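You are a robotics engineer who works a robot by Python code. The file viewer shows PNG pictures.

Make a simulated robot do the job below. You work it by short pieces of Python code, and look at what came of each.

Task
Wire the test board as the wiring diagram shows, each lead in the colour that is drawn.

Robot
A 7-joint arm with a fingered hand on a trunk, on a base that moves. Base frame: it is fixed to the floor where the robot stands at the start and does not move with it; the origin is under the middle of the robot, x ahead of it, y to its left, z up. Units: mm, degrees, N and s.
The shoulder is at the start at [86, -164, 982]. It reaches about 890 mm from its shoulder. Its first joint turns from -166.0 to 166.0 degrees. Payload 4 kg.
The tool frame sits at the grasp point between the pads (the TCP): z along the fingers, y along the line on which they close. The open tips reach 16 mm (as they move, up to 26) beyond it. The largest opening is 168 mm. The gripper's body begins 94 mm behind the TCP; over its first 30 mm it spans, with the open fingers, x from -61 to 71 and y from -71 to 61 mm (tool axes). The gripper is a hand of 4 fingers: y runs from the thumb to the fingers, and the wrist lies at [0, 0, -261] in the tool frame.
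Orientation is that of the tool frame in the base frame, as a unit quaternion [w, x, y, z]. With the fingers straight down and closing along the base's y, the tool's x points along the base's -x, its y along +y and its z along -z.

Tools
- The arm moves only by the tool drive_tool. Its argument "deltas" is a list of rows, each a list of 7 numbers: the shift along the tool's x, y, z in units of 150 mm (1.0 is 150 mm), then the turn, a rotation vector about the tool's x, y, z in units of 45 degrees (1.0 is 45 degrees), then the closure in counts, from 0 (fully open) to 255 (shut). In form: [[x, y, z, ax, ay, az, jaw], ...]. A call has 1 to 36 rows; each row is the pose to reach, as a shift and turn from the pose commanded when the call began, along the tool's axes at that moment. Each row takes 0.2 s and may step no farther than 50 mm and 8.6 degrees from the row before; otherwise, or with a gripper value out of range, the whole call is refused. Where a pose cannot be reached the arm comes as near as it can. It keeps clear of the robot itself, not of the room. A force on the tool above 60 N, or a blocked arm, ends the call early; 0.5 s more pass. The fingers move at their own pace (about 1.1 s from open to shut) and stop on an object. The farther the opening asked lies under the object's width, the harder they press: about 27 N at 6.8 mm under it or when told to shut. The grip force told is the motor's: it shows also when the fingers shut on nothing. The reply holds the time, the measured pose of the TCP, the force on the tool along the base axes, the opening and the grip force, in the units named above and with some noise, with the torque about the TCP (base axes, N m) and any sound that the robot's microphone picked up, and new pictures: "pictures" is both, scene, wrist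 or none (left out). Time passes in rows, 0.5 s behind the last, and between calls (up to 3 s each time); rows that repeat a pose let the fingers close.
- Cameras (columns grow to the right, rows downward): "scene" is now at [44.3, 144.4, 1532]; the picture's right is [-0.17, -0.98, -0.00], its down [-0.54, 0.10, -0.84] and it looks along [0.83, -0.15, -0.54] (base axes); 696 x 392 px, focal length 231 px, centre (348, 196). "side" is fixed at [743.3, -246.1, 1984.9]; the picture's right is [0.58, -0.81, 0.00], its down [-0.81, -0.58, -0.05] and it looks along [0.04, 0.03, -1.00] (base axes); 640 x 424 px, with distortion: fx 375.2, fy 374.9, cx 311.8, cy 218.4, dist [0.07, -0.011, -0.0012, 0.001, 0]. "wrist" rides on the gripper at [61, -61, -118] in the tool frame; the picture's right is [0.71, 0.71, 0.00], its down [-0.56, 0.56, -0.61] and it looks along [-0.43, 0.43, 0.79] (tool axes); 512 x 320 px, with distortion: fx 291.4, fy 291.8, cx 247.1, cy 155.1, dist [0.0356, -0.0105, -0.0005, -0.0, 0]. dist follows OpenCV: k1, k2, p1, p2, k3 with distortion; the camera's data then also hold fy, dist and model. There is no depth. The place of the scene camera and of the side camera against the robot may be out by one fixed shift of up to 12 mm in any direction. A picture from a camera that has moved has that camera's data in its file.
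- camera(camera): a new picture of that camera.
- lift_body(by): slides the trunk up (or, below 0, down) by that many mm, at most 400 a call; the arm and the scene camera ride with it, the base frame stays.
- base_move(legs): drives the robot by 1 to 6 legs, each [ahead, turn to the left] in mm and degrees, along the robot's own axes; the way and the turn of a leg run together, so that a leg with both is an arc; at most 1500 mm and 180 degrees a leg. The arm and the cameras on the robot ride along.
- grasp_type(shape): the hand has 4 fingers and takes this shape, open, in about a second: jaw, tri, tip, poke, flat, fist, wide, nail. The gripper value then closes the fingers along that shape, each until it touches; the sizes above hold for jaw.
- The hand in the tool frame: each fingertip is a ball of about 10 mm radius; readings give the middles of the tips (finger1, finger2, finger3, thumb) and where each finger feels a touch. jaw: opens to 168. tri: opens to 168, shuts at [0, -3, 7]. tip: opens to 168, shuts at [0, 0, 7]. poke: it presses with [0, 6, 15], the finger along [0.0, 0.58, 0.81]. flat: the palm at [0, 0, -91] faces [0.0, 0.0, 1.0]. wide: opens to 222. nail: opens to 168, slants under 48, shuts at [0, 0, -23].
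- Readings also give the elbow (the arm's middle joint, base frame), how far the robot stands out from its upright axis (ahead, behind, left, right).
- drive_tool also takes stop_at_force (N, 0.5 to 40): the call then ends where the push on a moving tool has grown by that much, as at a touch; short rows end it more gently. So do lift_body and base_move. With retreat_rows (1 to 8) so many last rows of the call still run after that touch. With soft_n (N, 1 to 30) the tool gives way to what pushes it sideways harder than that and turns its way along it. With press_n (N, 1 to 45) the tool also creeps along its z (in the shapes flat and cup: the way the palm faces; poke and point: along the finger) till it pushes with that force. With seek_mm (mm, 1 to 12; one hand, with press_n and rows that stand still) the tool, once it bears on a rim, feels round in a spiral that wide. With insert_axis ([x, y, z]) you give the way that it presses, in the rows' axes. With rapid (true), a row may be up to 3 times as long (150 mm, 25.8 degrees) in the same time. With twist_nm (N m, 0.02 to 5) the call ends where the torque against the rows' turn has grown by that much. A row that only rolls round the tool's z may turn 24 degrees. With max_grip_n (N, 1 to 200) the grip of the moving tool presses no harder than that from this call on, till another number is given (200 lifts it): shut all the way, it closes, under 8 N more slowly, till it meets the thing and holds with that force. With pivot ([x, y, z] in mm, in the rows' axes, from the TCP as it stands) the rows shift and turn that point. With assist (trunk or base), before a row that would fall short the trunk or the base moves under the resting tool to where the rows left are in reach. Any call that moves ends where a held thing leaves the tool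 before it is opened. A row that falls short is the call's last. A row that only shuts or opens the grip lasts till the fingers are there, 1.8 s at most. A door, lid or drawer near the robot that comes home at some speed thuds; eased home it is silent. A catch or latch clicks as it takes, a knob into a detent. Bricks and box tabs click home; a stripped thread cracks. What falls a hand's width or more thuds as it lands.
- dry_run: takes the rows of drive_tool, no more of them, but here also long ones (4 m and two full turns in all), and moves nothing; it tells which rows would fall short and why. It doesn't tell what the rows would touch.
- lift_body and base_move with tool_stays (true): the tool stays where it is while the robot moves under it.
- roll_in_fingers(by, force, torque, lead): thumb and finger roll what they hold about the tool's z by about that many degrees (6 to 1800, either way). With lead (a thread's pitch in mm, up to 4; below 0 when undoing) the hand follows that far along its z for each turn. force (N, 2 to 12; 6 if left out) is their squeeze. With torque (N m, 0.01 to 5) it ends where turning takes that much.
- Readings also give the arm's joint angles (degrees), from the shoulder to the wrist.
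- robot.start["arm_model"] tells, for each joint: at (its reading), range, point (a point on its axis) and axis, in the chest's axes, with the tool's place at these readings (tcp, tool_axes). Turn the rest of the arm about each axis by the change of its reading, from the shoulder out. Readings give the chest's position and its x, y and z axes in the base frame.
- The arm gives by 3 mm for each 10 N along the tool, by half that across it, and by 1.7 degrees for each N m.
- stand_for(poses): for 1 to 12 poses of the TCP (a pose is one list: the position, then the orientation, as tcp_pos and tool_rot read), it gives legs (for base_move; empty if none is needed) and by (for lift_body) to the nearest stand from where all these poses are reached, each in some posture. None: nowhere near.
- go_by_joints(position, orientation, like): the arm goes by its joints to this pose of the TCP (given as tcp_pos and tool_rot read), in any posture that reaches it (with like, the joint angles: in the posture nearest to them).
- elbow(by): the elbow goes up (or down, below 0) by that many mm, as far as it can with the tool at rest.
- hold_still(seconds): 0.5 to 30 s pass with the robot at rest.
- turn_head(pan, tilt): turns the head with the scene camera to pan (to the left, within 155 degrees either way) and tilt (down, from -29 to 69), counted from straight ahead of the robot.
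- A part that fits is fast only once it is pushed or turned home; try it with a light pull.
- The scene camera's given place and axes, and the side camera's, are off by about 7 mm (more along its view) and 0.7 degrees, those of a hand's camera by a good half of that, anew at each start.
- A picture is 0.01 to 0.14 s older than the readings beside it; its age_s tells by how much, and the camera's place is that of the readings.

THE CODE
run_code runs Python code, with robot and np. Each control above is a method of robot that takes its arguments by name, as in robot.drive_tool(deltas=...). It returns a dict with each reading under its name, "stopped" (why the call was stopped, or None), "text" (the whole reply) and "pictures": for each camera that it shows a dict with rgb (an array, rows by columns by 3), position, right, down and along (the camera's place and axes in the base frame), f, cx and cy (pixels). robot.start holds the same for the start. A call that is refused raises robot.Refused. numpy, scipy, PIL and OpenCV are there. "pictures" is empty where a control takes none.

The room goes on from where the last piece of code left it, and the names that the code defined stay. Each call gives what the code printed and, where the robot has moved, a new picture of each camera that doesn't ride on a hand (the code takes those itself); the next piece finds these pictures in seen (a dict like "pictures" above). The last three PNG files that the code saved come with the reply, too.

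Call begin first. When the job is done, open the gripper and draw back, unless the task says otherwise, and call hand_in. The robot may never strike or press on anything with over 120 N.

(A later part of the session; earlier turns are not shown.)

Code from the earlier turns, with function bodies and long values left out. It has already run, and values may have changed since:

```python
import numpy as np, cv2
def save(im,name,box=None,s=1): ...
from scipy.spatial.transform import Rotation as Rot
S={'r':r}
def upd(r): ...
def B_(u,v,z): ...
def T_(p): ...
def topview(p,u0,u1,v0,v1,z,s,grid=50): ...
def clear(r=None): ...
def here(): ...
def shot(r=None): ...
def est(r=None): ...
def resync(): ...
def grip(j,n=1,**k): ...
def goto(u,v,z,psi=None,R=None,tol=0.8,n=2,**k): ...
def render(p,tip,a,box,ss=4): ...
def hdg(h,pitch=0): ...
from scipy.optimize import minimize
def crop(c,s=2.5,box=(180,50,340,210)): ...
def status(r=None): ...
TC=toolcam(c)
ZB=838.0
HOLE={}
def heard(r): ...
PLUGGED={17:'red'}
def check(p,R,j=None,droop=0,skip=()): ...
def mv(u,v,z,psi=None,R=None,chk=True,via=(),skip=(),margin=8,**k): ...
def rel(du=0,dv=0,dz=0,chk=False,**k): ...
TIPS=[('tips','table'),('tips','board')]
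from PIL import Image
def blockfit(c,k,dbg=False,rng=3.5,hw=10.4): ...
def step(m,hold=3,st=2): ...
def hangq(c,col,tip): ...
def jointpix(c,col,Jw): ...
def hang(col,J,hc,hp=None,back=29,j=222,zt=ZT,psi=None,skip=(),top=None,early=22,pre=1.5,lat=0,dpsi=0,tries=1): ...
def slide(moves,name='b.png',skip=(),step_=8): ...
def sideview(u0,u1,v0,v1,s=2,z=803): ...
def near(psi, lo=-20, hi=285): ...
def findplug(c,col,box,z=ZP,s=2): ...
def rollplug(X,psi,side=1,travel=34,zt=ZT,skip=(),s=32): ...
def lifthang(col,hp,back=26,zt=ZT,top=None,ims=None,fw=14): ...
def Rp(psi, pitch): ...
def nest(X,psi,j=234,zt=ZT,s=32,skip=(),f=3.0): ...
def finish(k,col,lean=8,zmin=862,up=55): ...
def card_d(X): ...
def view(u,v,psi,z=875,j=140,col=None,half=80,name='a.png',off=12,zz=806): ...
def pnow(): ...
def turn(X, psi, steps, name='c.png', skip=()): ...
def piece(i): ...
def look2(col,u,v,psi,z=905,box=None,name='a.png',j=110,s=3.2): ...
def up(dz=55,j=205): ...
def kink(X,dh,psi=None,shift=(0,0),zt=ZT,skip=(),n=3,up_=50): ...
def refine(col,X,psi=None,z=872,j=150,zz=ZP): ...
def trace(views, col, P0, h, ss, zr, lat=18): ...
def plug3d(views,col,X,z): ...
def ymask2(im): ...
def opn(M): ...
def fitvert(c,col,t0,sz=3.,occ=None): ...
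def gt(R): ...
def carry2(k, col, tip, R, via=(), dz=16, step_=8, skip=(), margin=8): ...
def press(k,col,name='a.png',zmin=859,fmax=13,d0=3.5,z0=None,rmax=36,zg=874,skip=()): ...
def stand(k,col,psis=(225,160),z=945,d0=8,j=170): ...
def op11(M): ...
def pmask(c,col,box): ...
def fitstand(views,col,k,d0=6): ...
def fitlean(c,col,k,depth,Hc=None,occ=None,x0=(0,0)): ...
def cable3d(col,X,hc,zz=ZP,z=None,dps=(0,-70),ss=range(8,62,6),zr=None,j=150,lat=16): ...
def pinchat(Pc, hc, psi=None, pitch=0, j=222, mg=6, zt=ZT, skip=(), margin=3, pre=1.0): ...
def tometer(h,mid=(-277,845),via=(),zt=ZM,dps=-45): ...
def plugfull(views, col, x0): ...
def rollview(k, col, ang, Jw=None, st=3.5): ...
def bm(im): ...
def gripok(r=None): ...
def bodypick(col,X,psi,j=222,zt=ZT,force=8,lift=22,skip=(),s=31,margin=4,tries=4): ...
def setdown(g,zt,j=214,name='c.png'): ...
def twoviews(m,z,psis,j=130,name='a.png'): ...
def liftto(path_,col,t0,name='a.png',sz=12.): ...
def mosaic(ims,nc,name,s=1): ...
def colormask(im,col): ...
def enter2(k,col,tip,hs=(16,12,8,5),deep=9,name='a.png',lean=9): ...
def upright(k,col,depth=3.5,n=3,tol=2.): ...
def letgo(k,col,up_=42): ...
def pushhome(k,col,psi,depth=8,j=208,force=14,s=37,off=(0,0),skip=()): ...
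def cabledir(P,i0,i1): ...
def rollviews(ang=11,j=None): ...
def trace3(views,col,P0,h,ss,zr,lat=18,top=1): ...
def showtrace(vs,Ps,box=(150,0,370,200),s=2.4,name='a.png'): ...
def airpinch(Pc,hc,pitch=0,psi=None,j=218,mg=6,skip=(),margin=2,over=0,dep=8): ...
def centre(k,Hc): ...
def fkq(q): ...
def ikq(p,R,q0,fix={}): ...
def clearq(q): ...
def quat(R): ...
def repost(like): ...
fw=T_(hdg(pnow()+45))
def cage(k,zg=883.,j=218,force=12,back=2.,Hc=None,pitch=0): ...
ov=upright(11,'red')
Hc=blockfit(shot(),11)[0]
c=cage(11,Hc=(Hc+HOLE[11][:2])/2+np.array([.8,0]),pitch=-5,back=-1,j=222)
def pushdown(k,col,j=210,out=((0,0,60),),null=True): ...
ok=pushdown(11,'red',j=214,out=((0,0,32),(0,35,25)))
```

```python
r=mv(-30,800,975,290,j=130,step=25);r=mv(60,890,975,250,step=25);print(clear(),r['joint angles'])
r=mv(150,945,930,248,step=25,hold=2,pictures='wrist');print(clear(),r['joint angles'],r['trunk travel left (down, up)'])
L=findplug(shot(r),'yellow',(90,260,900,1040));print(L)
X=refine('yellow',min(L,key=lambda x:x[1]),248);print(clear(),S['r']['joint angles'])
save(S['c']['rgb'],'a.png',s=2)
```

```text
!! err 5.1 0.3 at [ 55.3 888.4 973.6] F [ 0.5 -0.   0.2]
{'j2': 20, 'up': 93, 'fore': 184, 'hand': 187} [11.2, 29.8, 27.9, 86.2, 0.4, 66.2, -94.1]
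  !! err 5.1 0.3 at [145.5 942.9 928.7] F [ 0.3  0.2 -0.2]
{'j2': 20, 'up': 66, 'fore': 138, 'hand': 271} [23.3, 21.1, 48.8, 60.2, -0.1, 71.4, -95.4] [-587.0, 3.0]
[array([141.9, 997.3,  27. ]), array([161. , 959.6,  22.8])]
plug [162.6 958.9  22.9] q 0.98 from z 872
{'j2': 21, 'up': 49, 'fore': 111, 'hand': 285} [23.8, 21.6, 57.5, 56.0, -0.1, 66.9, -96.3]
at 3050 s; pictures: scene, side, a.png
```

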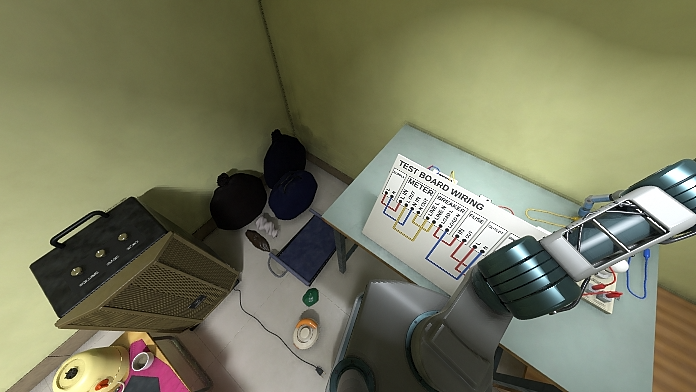

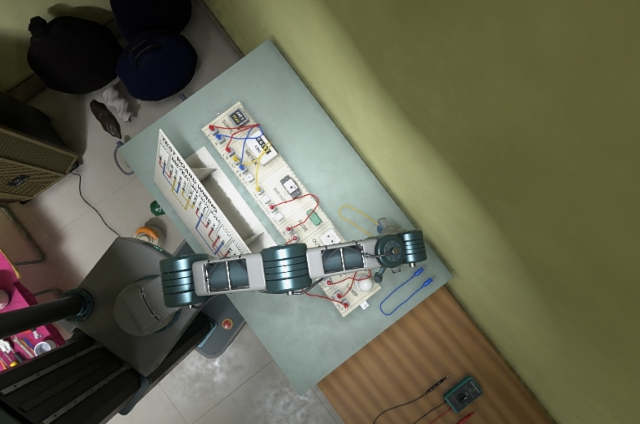

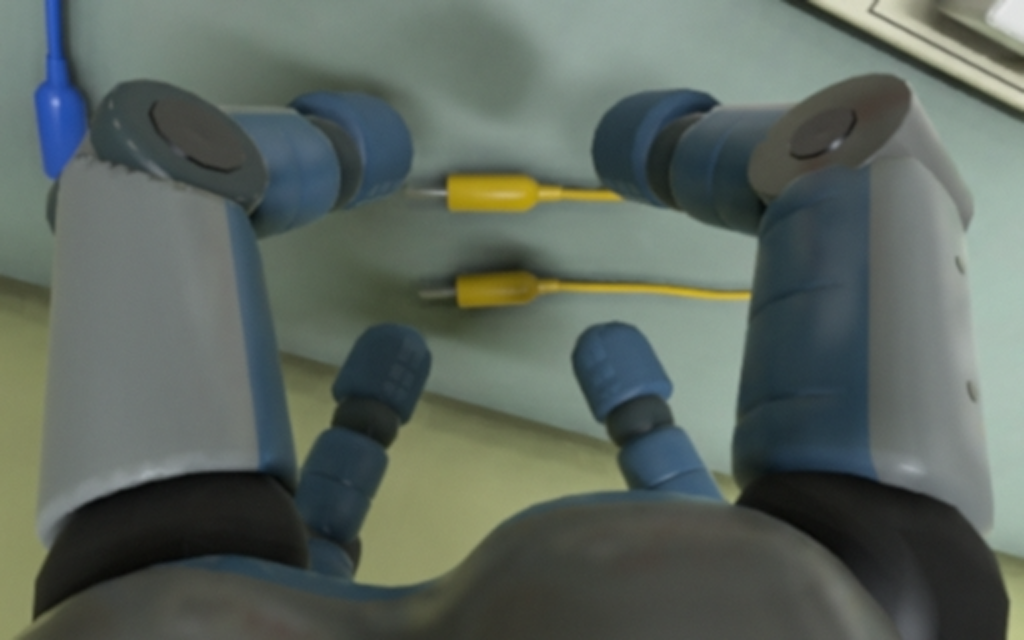

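```python
r=mv(162,958,875,200,j=200,step=25);r=mv(162,958,865,158,j=200,step=25)
c=bodypick('yellow',X,X[2]+135);print(clear())
def carrybody(ws,name='a.png'):
    ims=[]
    for w in ws:
        r=mv(*w,step=7,ang=4,pictures='wrist',hold=1);ims.append(shot(r)['rgb']);print(est(),gripok(r),[x and x[2] for x in r['touch']],r['finger_gap'],clear()['j2'])
        if not gripok(r): break
    mosaic(ims,2,name,1.2);return gripok(r)
ok=carrybody([(158,945,865,148),(130,905,895,122),(90,870,900,90),(55,842,885,60)])
Image.fromarray(sideview(-250,300,700,1080,2)).save('b.png')
```

```text
shut z820.8 [[14, 0, 6], [0, 14, 5], [-16, 0, 5], [0, -15, 5]] 18.2 4.1
held: gap 18.0 [14.1, 13.6, 12.8, 12.4]
{'j2': 21, 'up': 34, 'fore': 88, 'hand': 290}
[158.5 944.6 865. ] True [13.4, 12.9, 12.6, 13.7] 18.0 21
[131.4 906.  896.2] True [14.1, 14.1, 12.8, 12.5] 18.0 24
[ 90.3 870.3 901.9] True [13.1, 14.5, 13.0, 13.0] 18.0 33
[ 56.5 842.2 886.4] True [14.3, 14.7, 13.3, 12.6] 18.0 43
at 3073 s; pictures: scene, side, a.png, b.png
```

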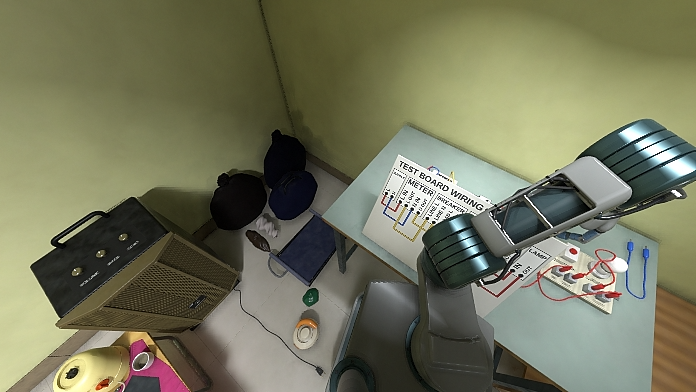

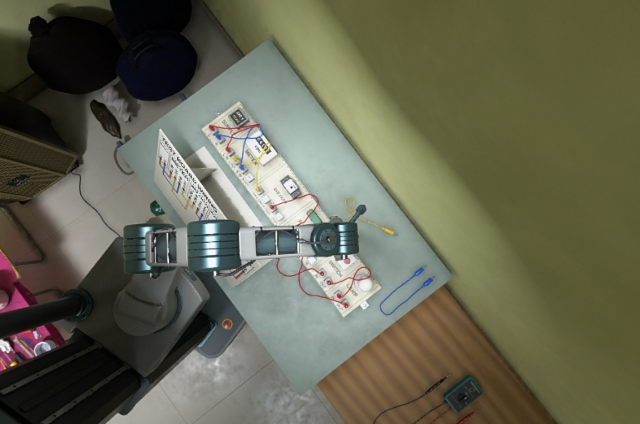

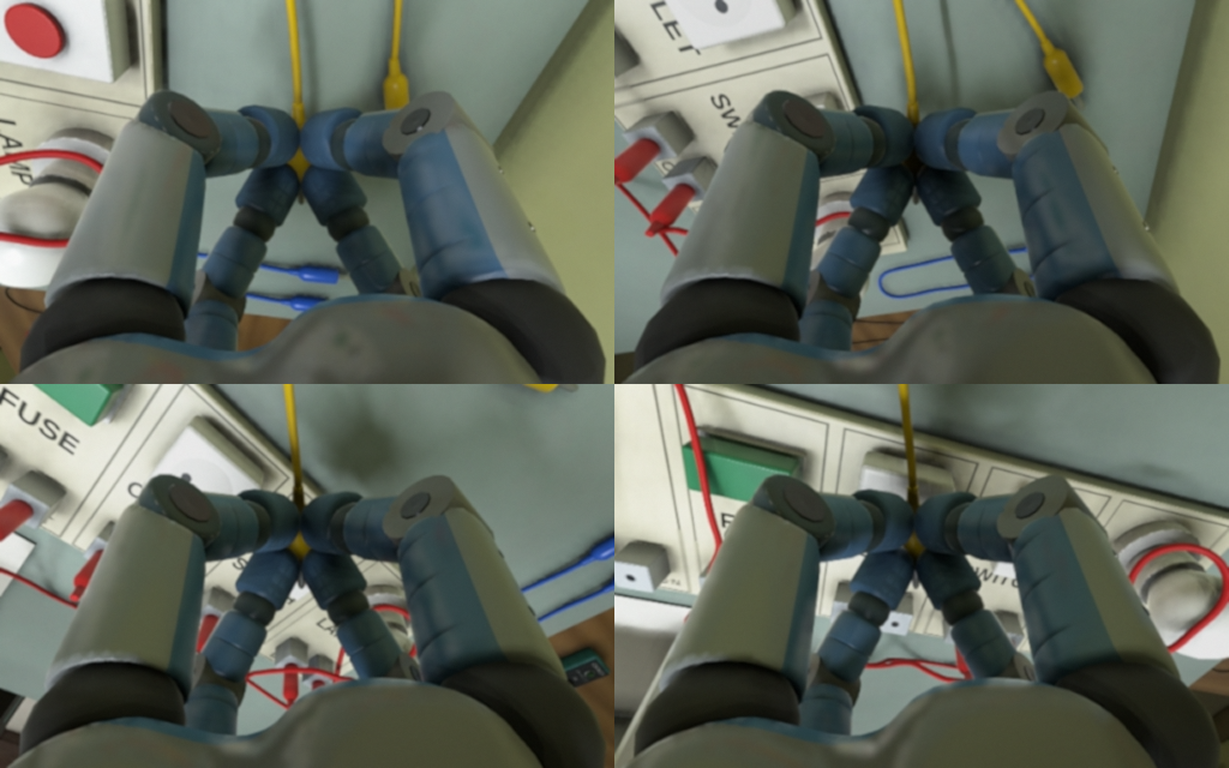

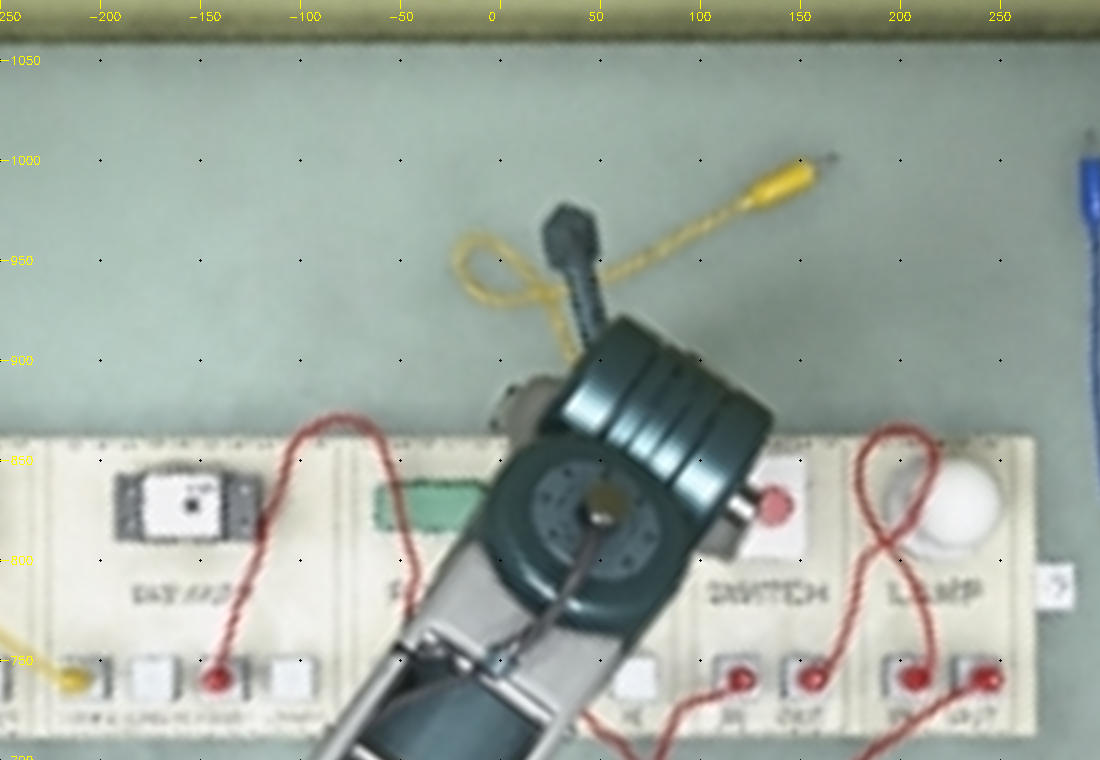

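```python
r=mv(47,848,876,58,step=6,hold=1)
setdown((49,837),840.5)
r=mv(45,860,925,120,j=130,step=22)
vs=twoviews((42,868),925,(170,235,300),j=130)
x,J=plugfull(vs,'yellow',[49,837,846,283,0])
P=trace3(vs,'yellow',J[:2],285,range(6,70,6),(815,870),14);print(np.round(P,2))
showtrace(vs,[P,np.array([J])],(140,0,380,220),2.2);print(clear(),S['r']['joint angles'])
```

```text
set down at [ 49.7 836.7 861.4] True
plug [ 50.6 834.9 845.3 292.4  -5.6] joint [ 40.3 859.7 842.7] tip [ 62.  807.3 848.2] 22.3
[[ 38.2 865.3 844.2   0.9]
 [ 35.6 870.9 843.1   0.8]
 [ 32.9 876.4 841.7   0.8]
 [ 30.1 881.8 839.9   0.8]
 [ 26.9 887.2 837.8   0.8]
 [ 23.4 892.5 835.8   0.8]
 [ 19.8 897.7 833.8   0.8]
 [ 16.1 902.9 831.6   0.8]
 [ 14.  908.6 827.2   0. ]
 [ 12.7 914.4 821.    0. ]
 [  0.    0.    0.    0. ]]
{'j2': 26, 'up': 97, 'fore': 160, 'hand': 163} [1.6, 42.6, 30.4, 93.3, 0.5, 56.4, -147.6]
at 3089 s; pictures: scene, side, c.png, a.png
```

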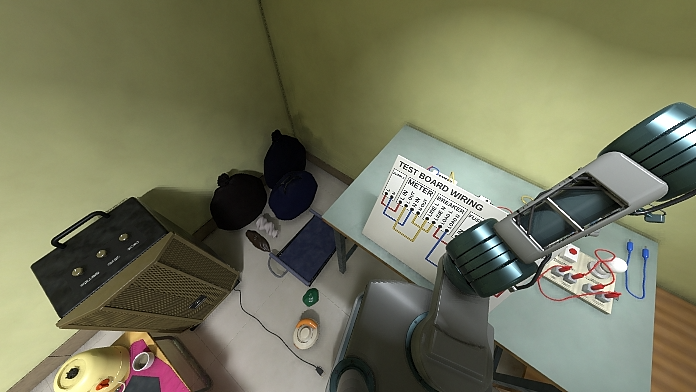

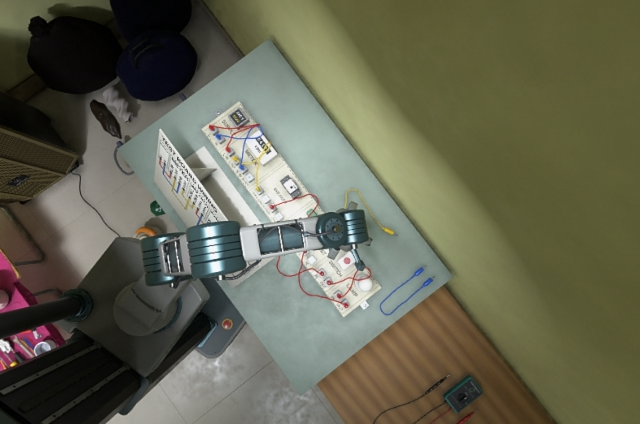

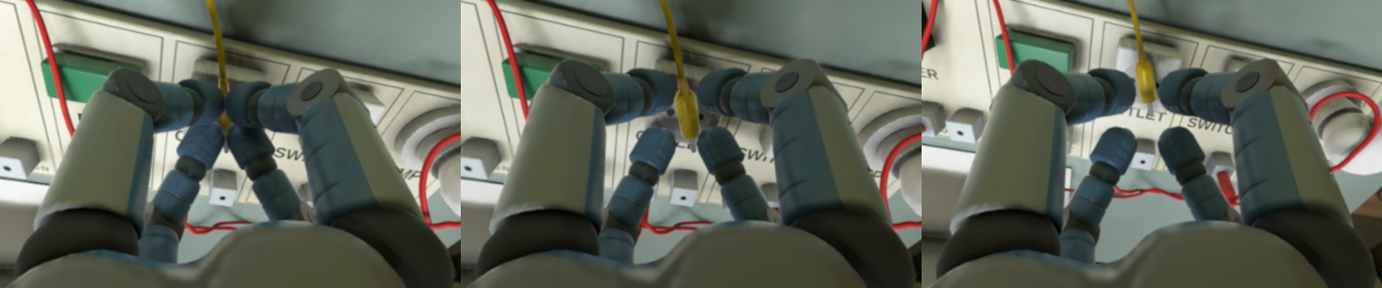

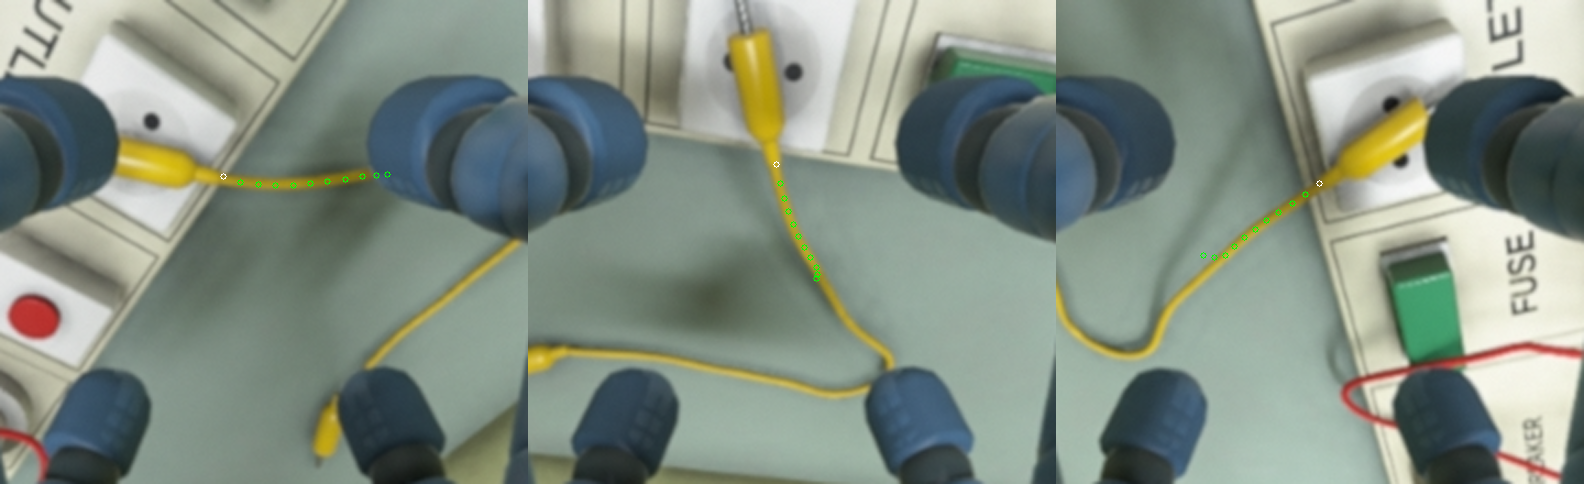

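```python
hc,pt=cabledir(P,2,6);print(hc,pt)
ps=airpinch([27.6,886.0,838.3],hc,-16,j=222,margin=2);status()
tip=liftto([(31,880,872,ps,-14),(36,868,905,ps,-10),(30,860,945,240,-8)],'yellow',[19,-19,65],sz=4);print(clear(),S['r']['joint angles'])
```

```text
301.67453091175383 -17.59332712197496
[ 26.4 887.9 846. ] [(1.5, 'f1tip', 'outlet'), (20.1, 'f1', 'fuse')]
down at [ 26.9 886.9 845.6] False None
  -> [ 26.8 889.  845.6]
at [ 26.8 889.1 845.6] gap 0.0 grip 5.7 F [ 0.1 -0.1  0. ] tips [[11, 0, 9], [0, 11, 8], [-9, 0, 10], [0, -12, 8]] touch None 
tip [ 29.6 -25.7  54.7] world [ 40.1 814.  897.8]
q [1.  0.5] at [ 30.3 859.5 946. ]
{'j2': 35, 'up': 97, 'fore': 164, 'hand': 167} [-8.3, 47.8, 37.0, 78.9, 15.5, 70.0, -97.0]
at 3108 s; pictures: scene, side, a.png
```

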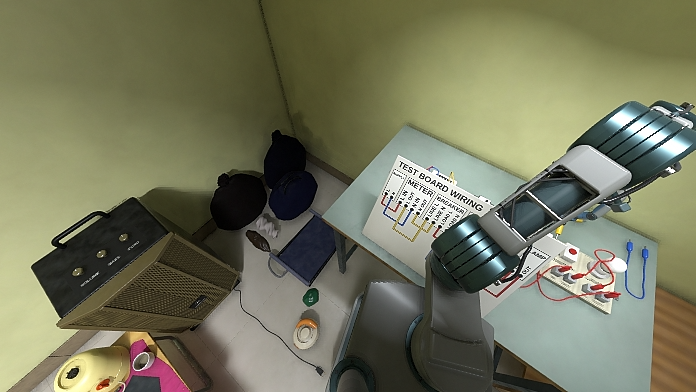

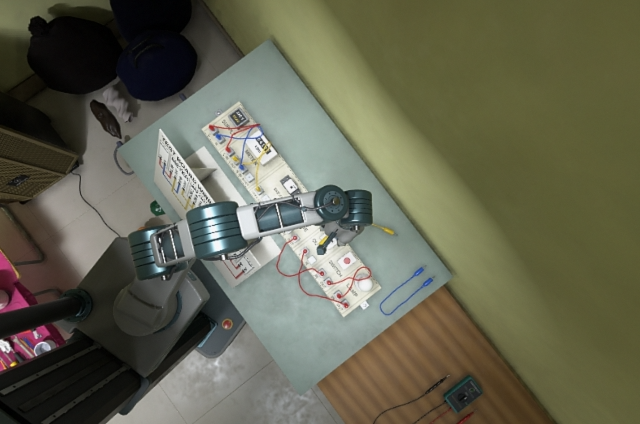

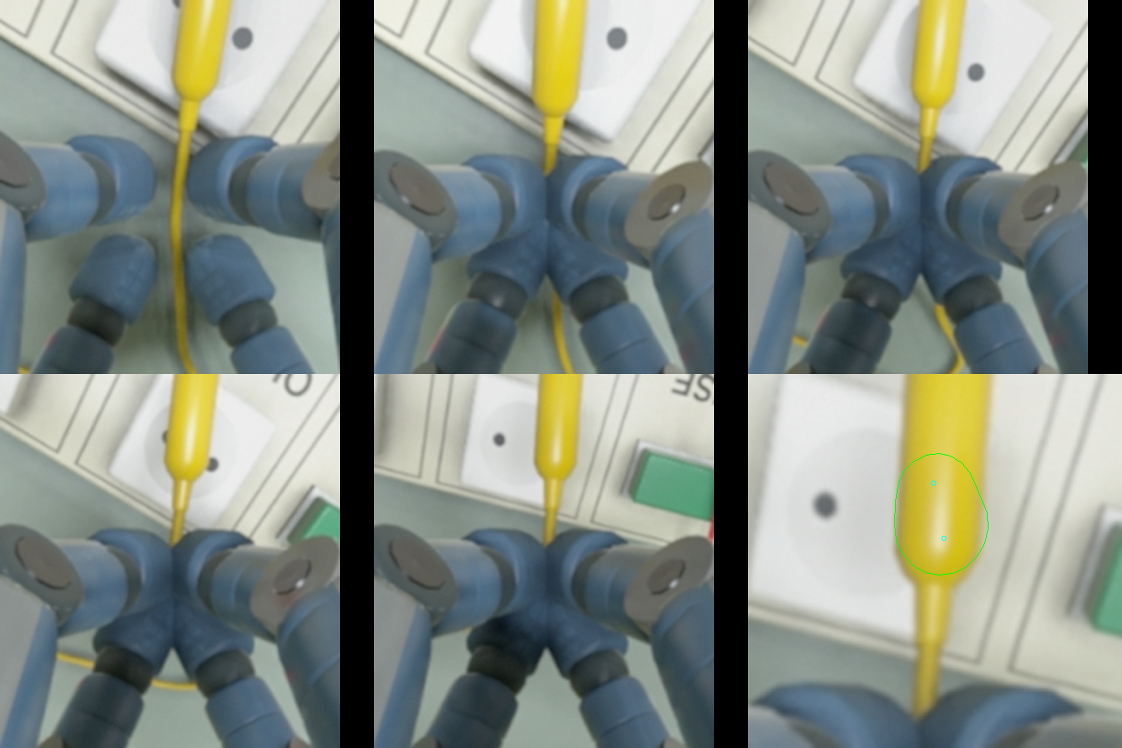

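```python
def shake(a=35,n=3):
    up_=S['cR'].T@np.array([0,0,1.])*a/150
    rows=[[*map(float,up_*k),0,0,0,255] for k in [1,0]*n+[0]*6]
    return shot(upd(robot.drive_tool(deltas=rows,pictures='wrist')))
c=shake(40,3);save(c['rgb'],'a.png',s=2);status()
```

```text
at [ 29.6 858.2 948.6] gap 0.0 grip 6.2 F [ 0.2 -0.  -0.6] tips [[11, 0, 9], [0, 10, 9], [-10, 0, 9], [0, -12, 8]] touch None
at 3111 s; pictures: scene, side, a.png
```

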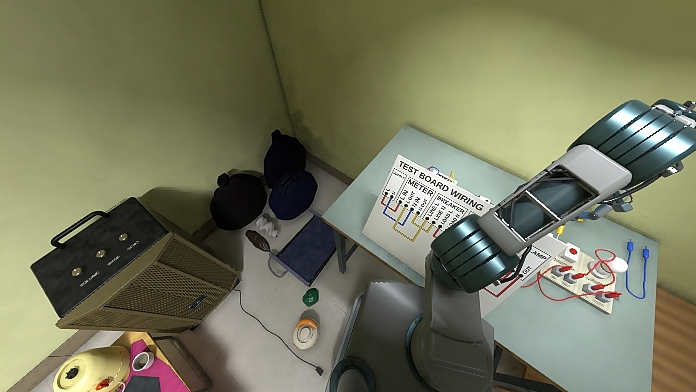

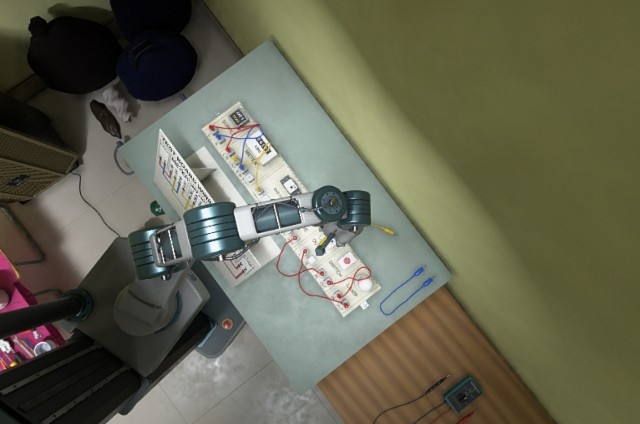

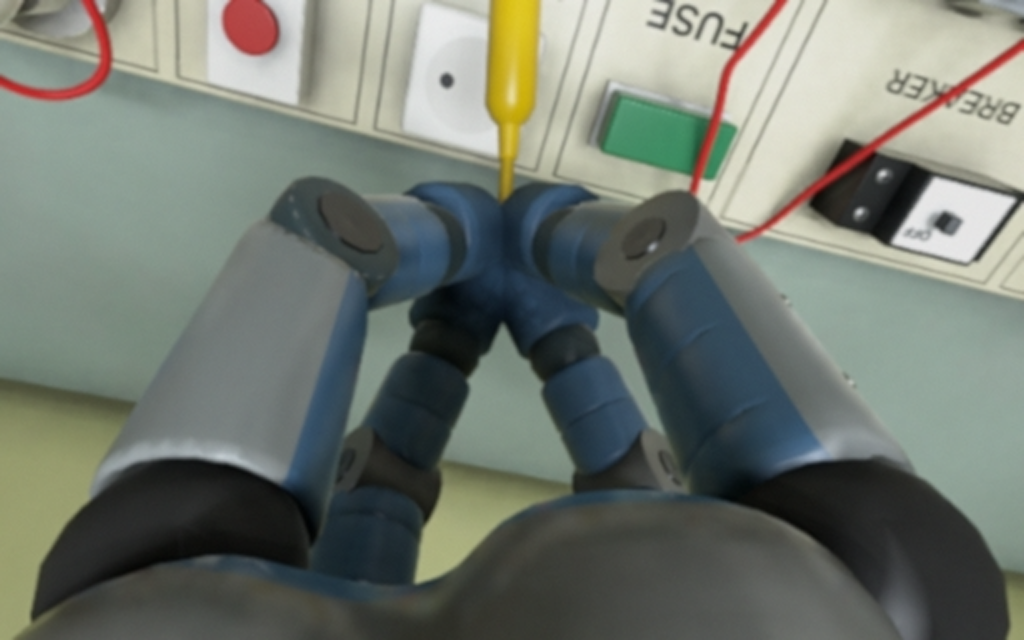

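```python
r=mv(30,915,925,R=Rp(232,2),step=8,ang=4,hold=5,pictures='wrist');c=shot(r)
sc=robot.camera(camera='side')['pictures']['side']
def toolfit(c,col,x0):
    box=(200,0,310,100);M=pmask(c,col,box)
    def pose_(x):
        J_=np.array([x[0]+x[1],-x[0]+x[1],0])/2**.5+[0,0,x[2]];h,p=np.radians(x[3:5]);f=np.array([1,-1,0])/2**.5;l=np.array([1,1,0])/2**.5
        a=np.cos(p)*(np.cos(h)*f+np.sin(h)*l)+np.sin(p)*np.array([0,0,1.]);return J_+57*a,a
    def f(x):
        t,a=pose_(x);return ((M-op11(render(TC,t,a,box)))**2).sum()/10+((x[2]-9-(x[0]-7)*np.tan(np.radians(x[4]))*.55)/1.5)**2
    r=minimize(f,np.array(x0,float),method='Nelder-Mead',options=dict(initial_simplex=np.array(x0,float)+np.vstack([np.zeros(5),np.diag([3,2,3,6,12])]),xatol=.1,fatol=.02))
    t,a=pose_(r.x);print(np.round(r.x,1),round(r.fun,1),'pin',T_(c['tp']+c['tR']@t),'joint',T_(c['tp']+c['tR']@(t-57*a)));return t,a
t,a=toolfit(c,'yellow',[24,2,13,0,25]);t,a=toolfit(c,'yellow',[24,2,10,0,10])
mosaic([crop(c,3,(180,0,330,150)),cv2.resize(topview(sc,-70,130,770,970,890,3,50),(450,450))],2,'a.png')
```

```text
[27.3  1.5 12.8  4.2 19.8] 5.4 pin [ 34.  835.3 891.6] joint [ 31.2 888.2 912.7]
[27.   1.5 14.3  4.8 26.5] 4.7 pin [ 33.3 838.5 884. ] joint [ 31.2 888.6 911.2]
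at 3114 s; pictures: scene, side, a.png
```

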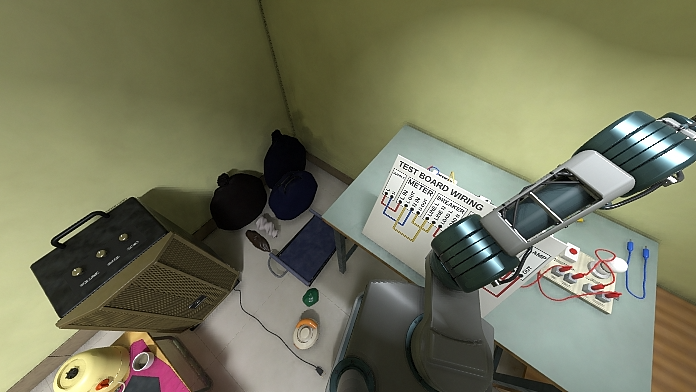

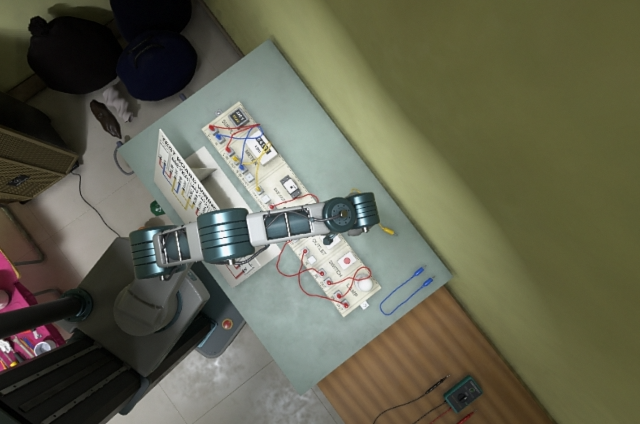

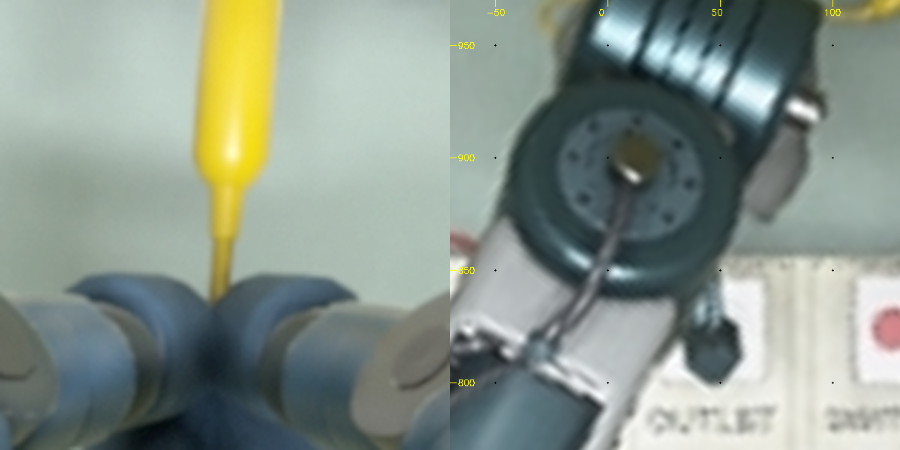

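```python
ims=[]
for w in [(45,935,915,230,15),(45,932,878,230,15),(45,924,877,230,12),(45,912,879,230,3),(45,897,884,230,-5),(45,900,935,230,-8)]:
    r=mv(*w[:3],R=Rp(*w[3:]),step=4 if w[2]<900 else 7,ang=3,hold=3,pictures='wrist',margin=2);ims.append(crop(shot(r),2,(150,0,350,200)));print(est(),T_(r['force']))
mosaic(ims,3,'a.png');c=shot();tip,g=fitvert(c,'yellow',np.array([18,-16,68.]),4);print(hangq(c,'yellow',tip))
```

```text
[ 45.3 933.5 916.1] [-0.7  0.2  0.2]
[ 44.6 931.2 876.7] [ 0.7 -0.4  0. ]
[ 45.4 924.3 877.8] [-0.2  0.   0.5]
[ 44.8 913.5 879.4] [0.6 1.3 0.6]
[ 44.7 897.8 885.5] [-0.8  0.9  0. ]
[ 45.3 900.2 934.4] [ 0.4  1.  -0.4]
tip [ 24.6 -21.4  60.9] world [ 46.5 858.9 879.2]
(0.9541873931884766, 0.43726426362991333)
at 3125 s; pictures: scene, side, a.png
```

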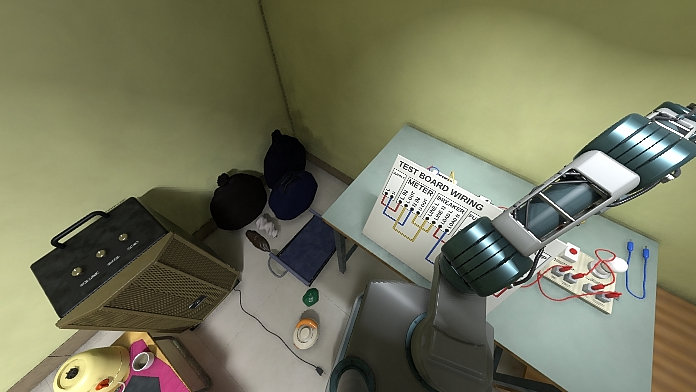

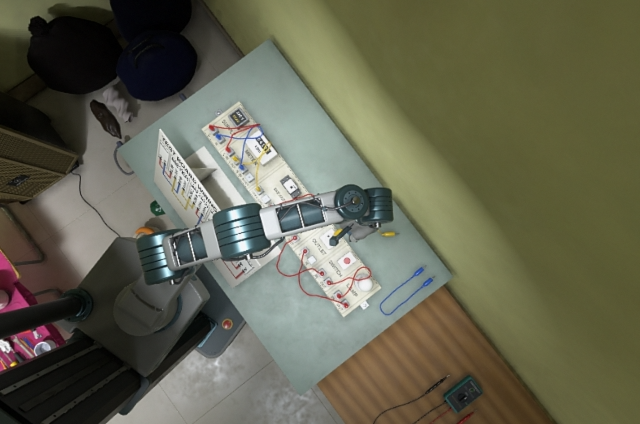

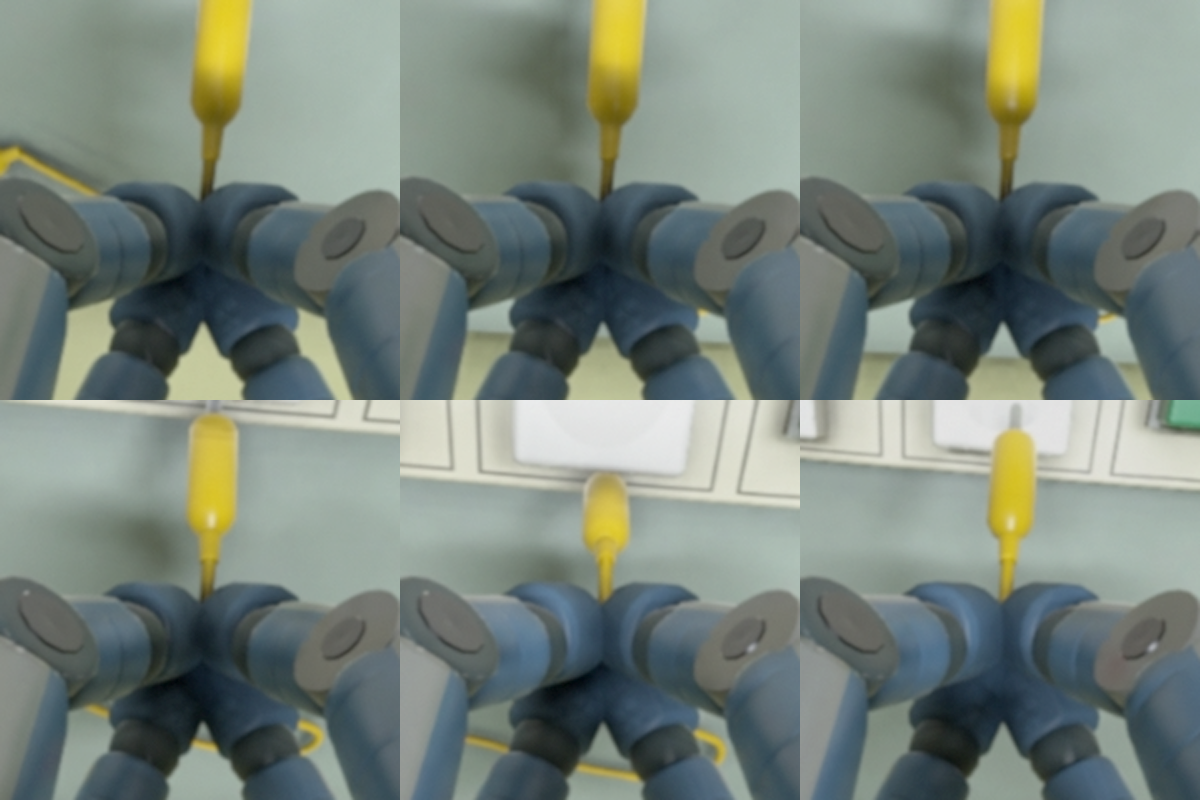

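```python
t,a=toolfit(shot(),'yellow',[24,2,16,0,50])
ims=[]
for w in [(88,896,925,228,-8),(88,893,880,228,-8),(66,890,879,228,-8),(45,882,879,228,-8),(30,872,880,228,-8),(30,875,935,228,-8)]:
    r=mv(*w[:3],R=Rp(*w[3:]),step=4 if w[2]<900 else 6,ang=3,hold=3,pictures='wrist',margin=2);ims.append(crop(shot(r),2,(150,0,350,200)));print(est(),T_(r['force']))
mosaic(ims,3,'a.png');c=shot();tip,g=fitvert(c,'yellow',np.array([18,-16,68.]),4);print(hangq(c,'yellow',tip))
```

```text
[22.3  2.  22.6  4.3 58.4] 3.7 pin [ 46.4 838.  871.8] joint [ 45.3 874.4 915.7]
[ 88.  896.2 926.9] [-0.1 -0.1  0.9]
[ 87.5 892.7 881.5] [ 0.7 -0.3  0.2]
[ 67.4 889.2 880.8] [-0.  -0.9 -0.2]
[ 45.4 882.7 879.8] [ 0.   0.2 -0.9]
[ 30.  871.  879.8] [ 0.3  0.2 -0.4]
[ 30.6 875.  934.8] [-0.3  0.4  0.5]
tip [ 24.2 -22.4  60. ] world [ 31.9 834.1 880.5]
(0.9637869596481323, 0.4258665442466736)
at 3140 s; pictures: scene, side, a.png
```

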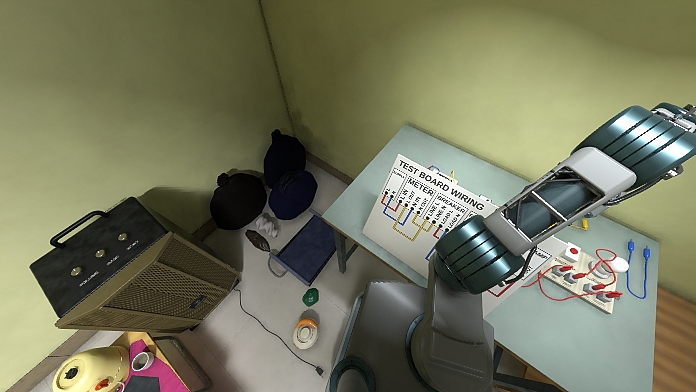

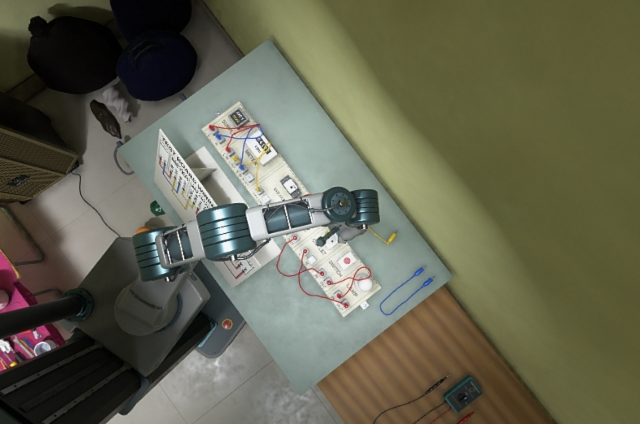

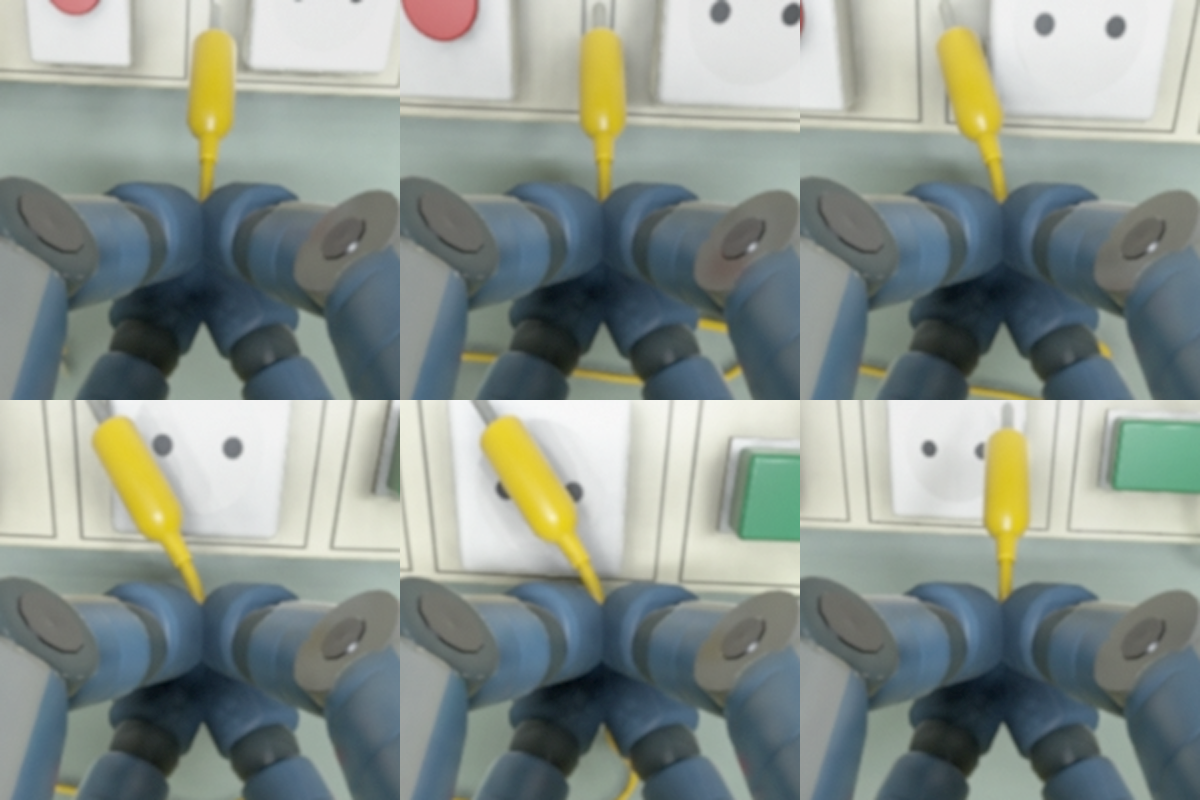

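```python
ims=[]
for w in [(45,872,925,228,-8),(45,872,903,228,-8),(45,882,878,228,-10),(45,890,850,228,-12)]:
    r=mv(*w[:3],R=Rp(*w[3:]),step=4,ang=3,hold=3,pictures='wrist',margin=2,skip=TIPS);ims.append(crop(shot(r),2,(150,0,350,220)));print(est(),T_(r['force']))
r=grip(228,4,max_grip_n=200,pictures='wrist');ims.append(crop(shot(r),2,(150,0,350,220)));status()
mosaic(ims,3,'b.png',.9)
vs=rollviews(10)
P=trace3(vs,'yellow',here()[:2]+30*T_(hdg(273))[:2],273,range(0,50,5),(825,865),12);print(np.round(P,2))
```

```text
[ 44.9 872.7 926.4] [ 0.9 -0.3  0.5]
[ 44.8 871.8 904.3] [-0.4 -0.4  0. ]
[ 45.2 882.6 878.6] [ 0.1  0.4 -0.8]
[ 45.5 889.3 851.6] [ 0.6  1.1 -0.3]
at [ 45.5 889.2 851.6] gap 18.9 grip 0.1 F [ 0.   0.1 -0. ] tips [[19, 1, 6], [0, 18, 7], [-17, 0, 7], [0, -19, 6]] touch None 
[[ 50.  860.2 848.5   1. ]
 [ 49.4 865.2 847.4   1. ]
 [ 48.5 870.2 845.8   1. ]
 [ 48.1 875.1 844.4   0.9]
 [ 47.9 880.1 841.6   0.9]
 [ 47.1 885.1 837.4   0.9]
 [ 45.6 890.  833.9   0.9]
 [ 44.1 895.  829.2   0.9]
 [ 42.9 899.9 825.6   0.7]
 [ 42.4 904.9 825.    0. ]]
at 3154 s; pictures: scene, side, b.png, a.png
```

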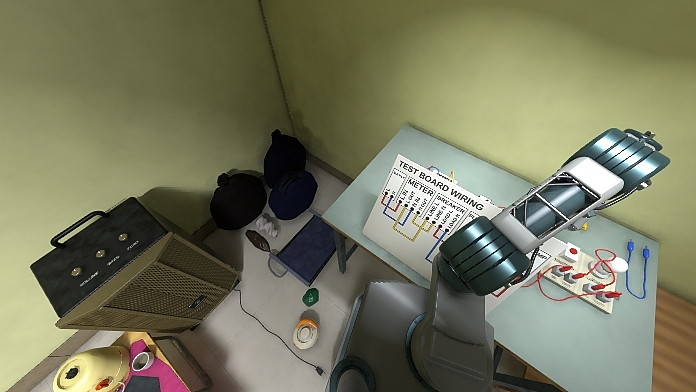

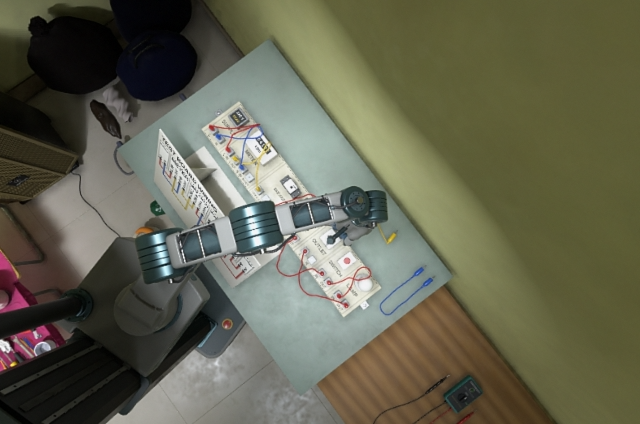

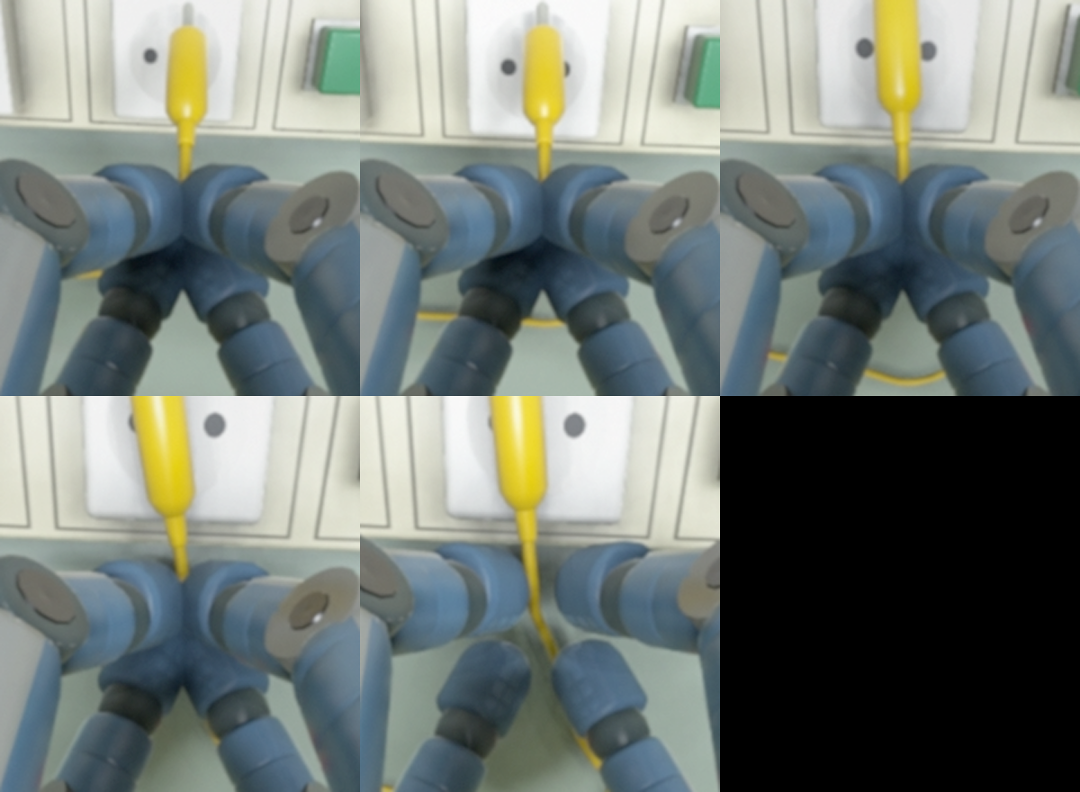

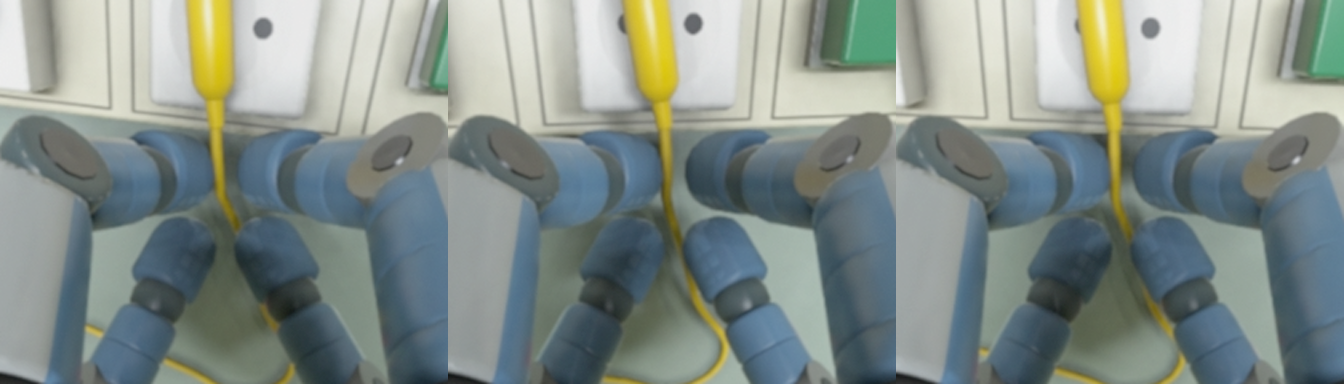

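```python
print(S['r']['joint angles'])
R=Rp(231,-21);t=np.array([48.1,877.0,842.6])-8*T_(R[:,2]);print(t,check(B_(*t),R,228)[:3])
r=goto(*t,R=R,step=3,ang=2.5,hold=1,margin=0,skip=TIPS,tol=.6,pictures='wrist');ims=[crop(shot(r),2,(150,0,350,220))];status();print(r['joint angles'])
r=grip(255,7,max_grip_n=8,pictures='wrist');ims.append(crop(shot(r),2,(150,0,350,220)));resync();S['ims']=ims;status()
tip=liftto([(48,874,880,231,-16),(48,868,910,231,-10),(48,868,935,231,-6)],'yellow',[14,-14,65],sz=4);print(clear(),S['r']['joint angles'])
```

```text
[-2.8, 41.3, 55.7, 65.6, 14.9, 69.2, -82.8]
[ 47.8 879.9 850.1] [(1.2, 'f1tip', 'outlet'), (22.1, 'f1tip', 'board'), (29.2, 'f2tip', 'table')]
at [ 47.3 879.3 850.3] gap 18.9 grip 0.1 F [-0.3  0.1  0.9] tips [[19, 1, 6], [0, 18, 7], [-17, 0, 7], [0, -19, 6]] touch None 
[10.3, 20.7, 60.2, 60.6, 32.7, 77.0, -95.8]
at [ 47.5 879.2 850.1] gap 0.0 grip 8.1 F [ 0.2 -0.2  0.2] tips [[13, 0, 8], [-1, 10, 8], [-12, 0, 10], [0, -10, 7]] touch None 
tip [ 6.5 -9.4 70.8] world [ 51.9 849.  864.4]
q [0.8 0.1] at [ 47.7 867.8 933.5]
{'j2': 34, 'up': 91, 'fore': 153, 'hand': 177} [-8.9, 52.0, 40.1, 75.3, 10.6, 69.6, -86.8]
at 3165 s; pictures: scene, side, a.png
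```

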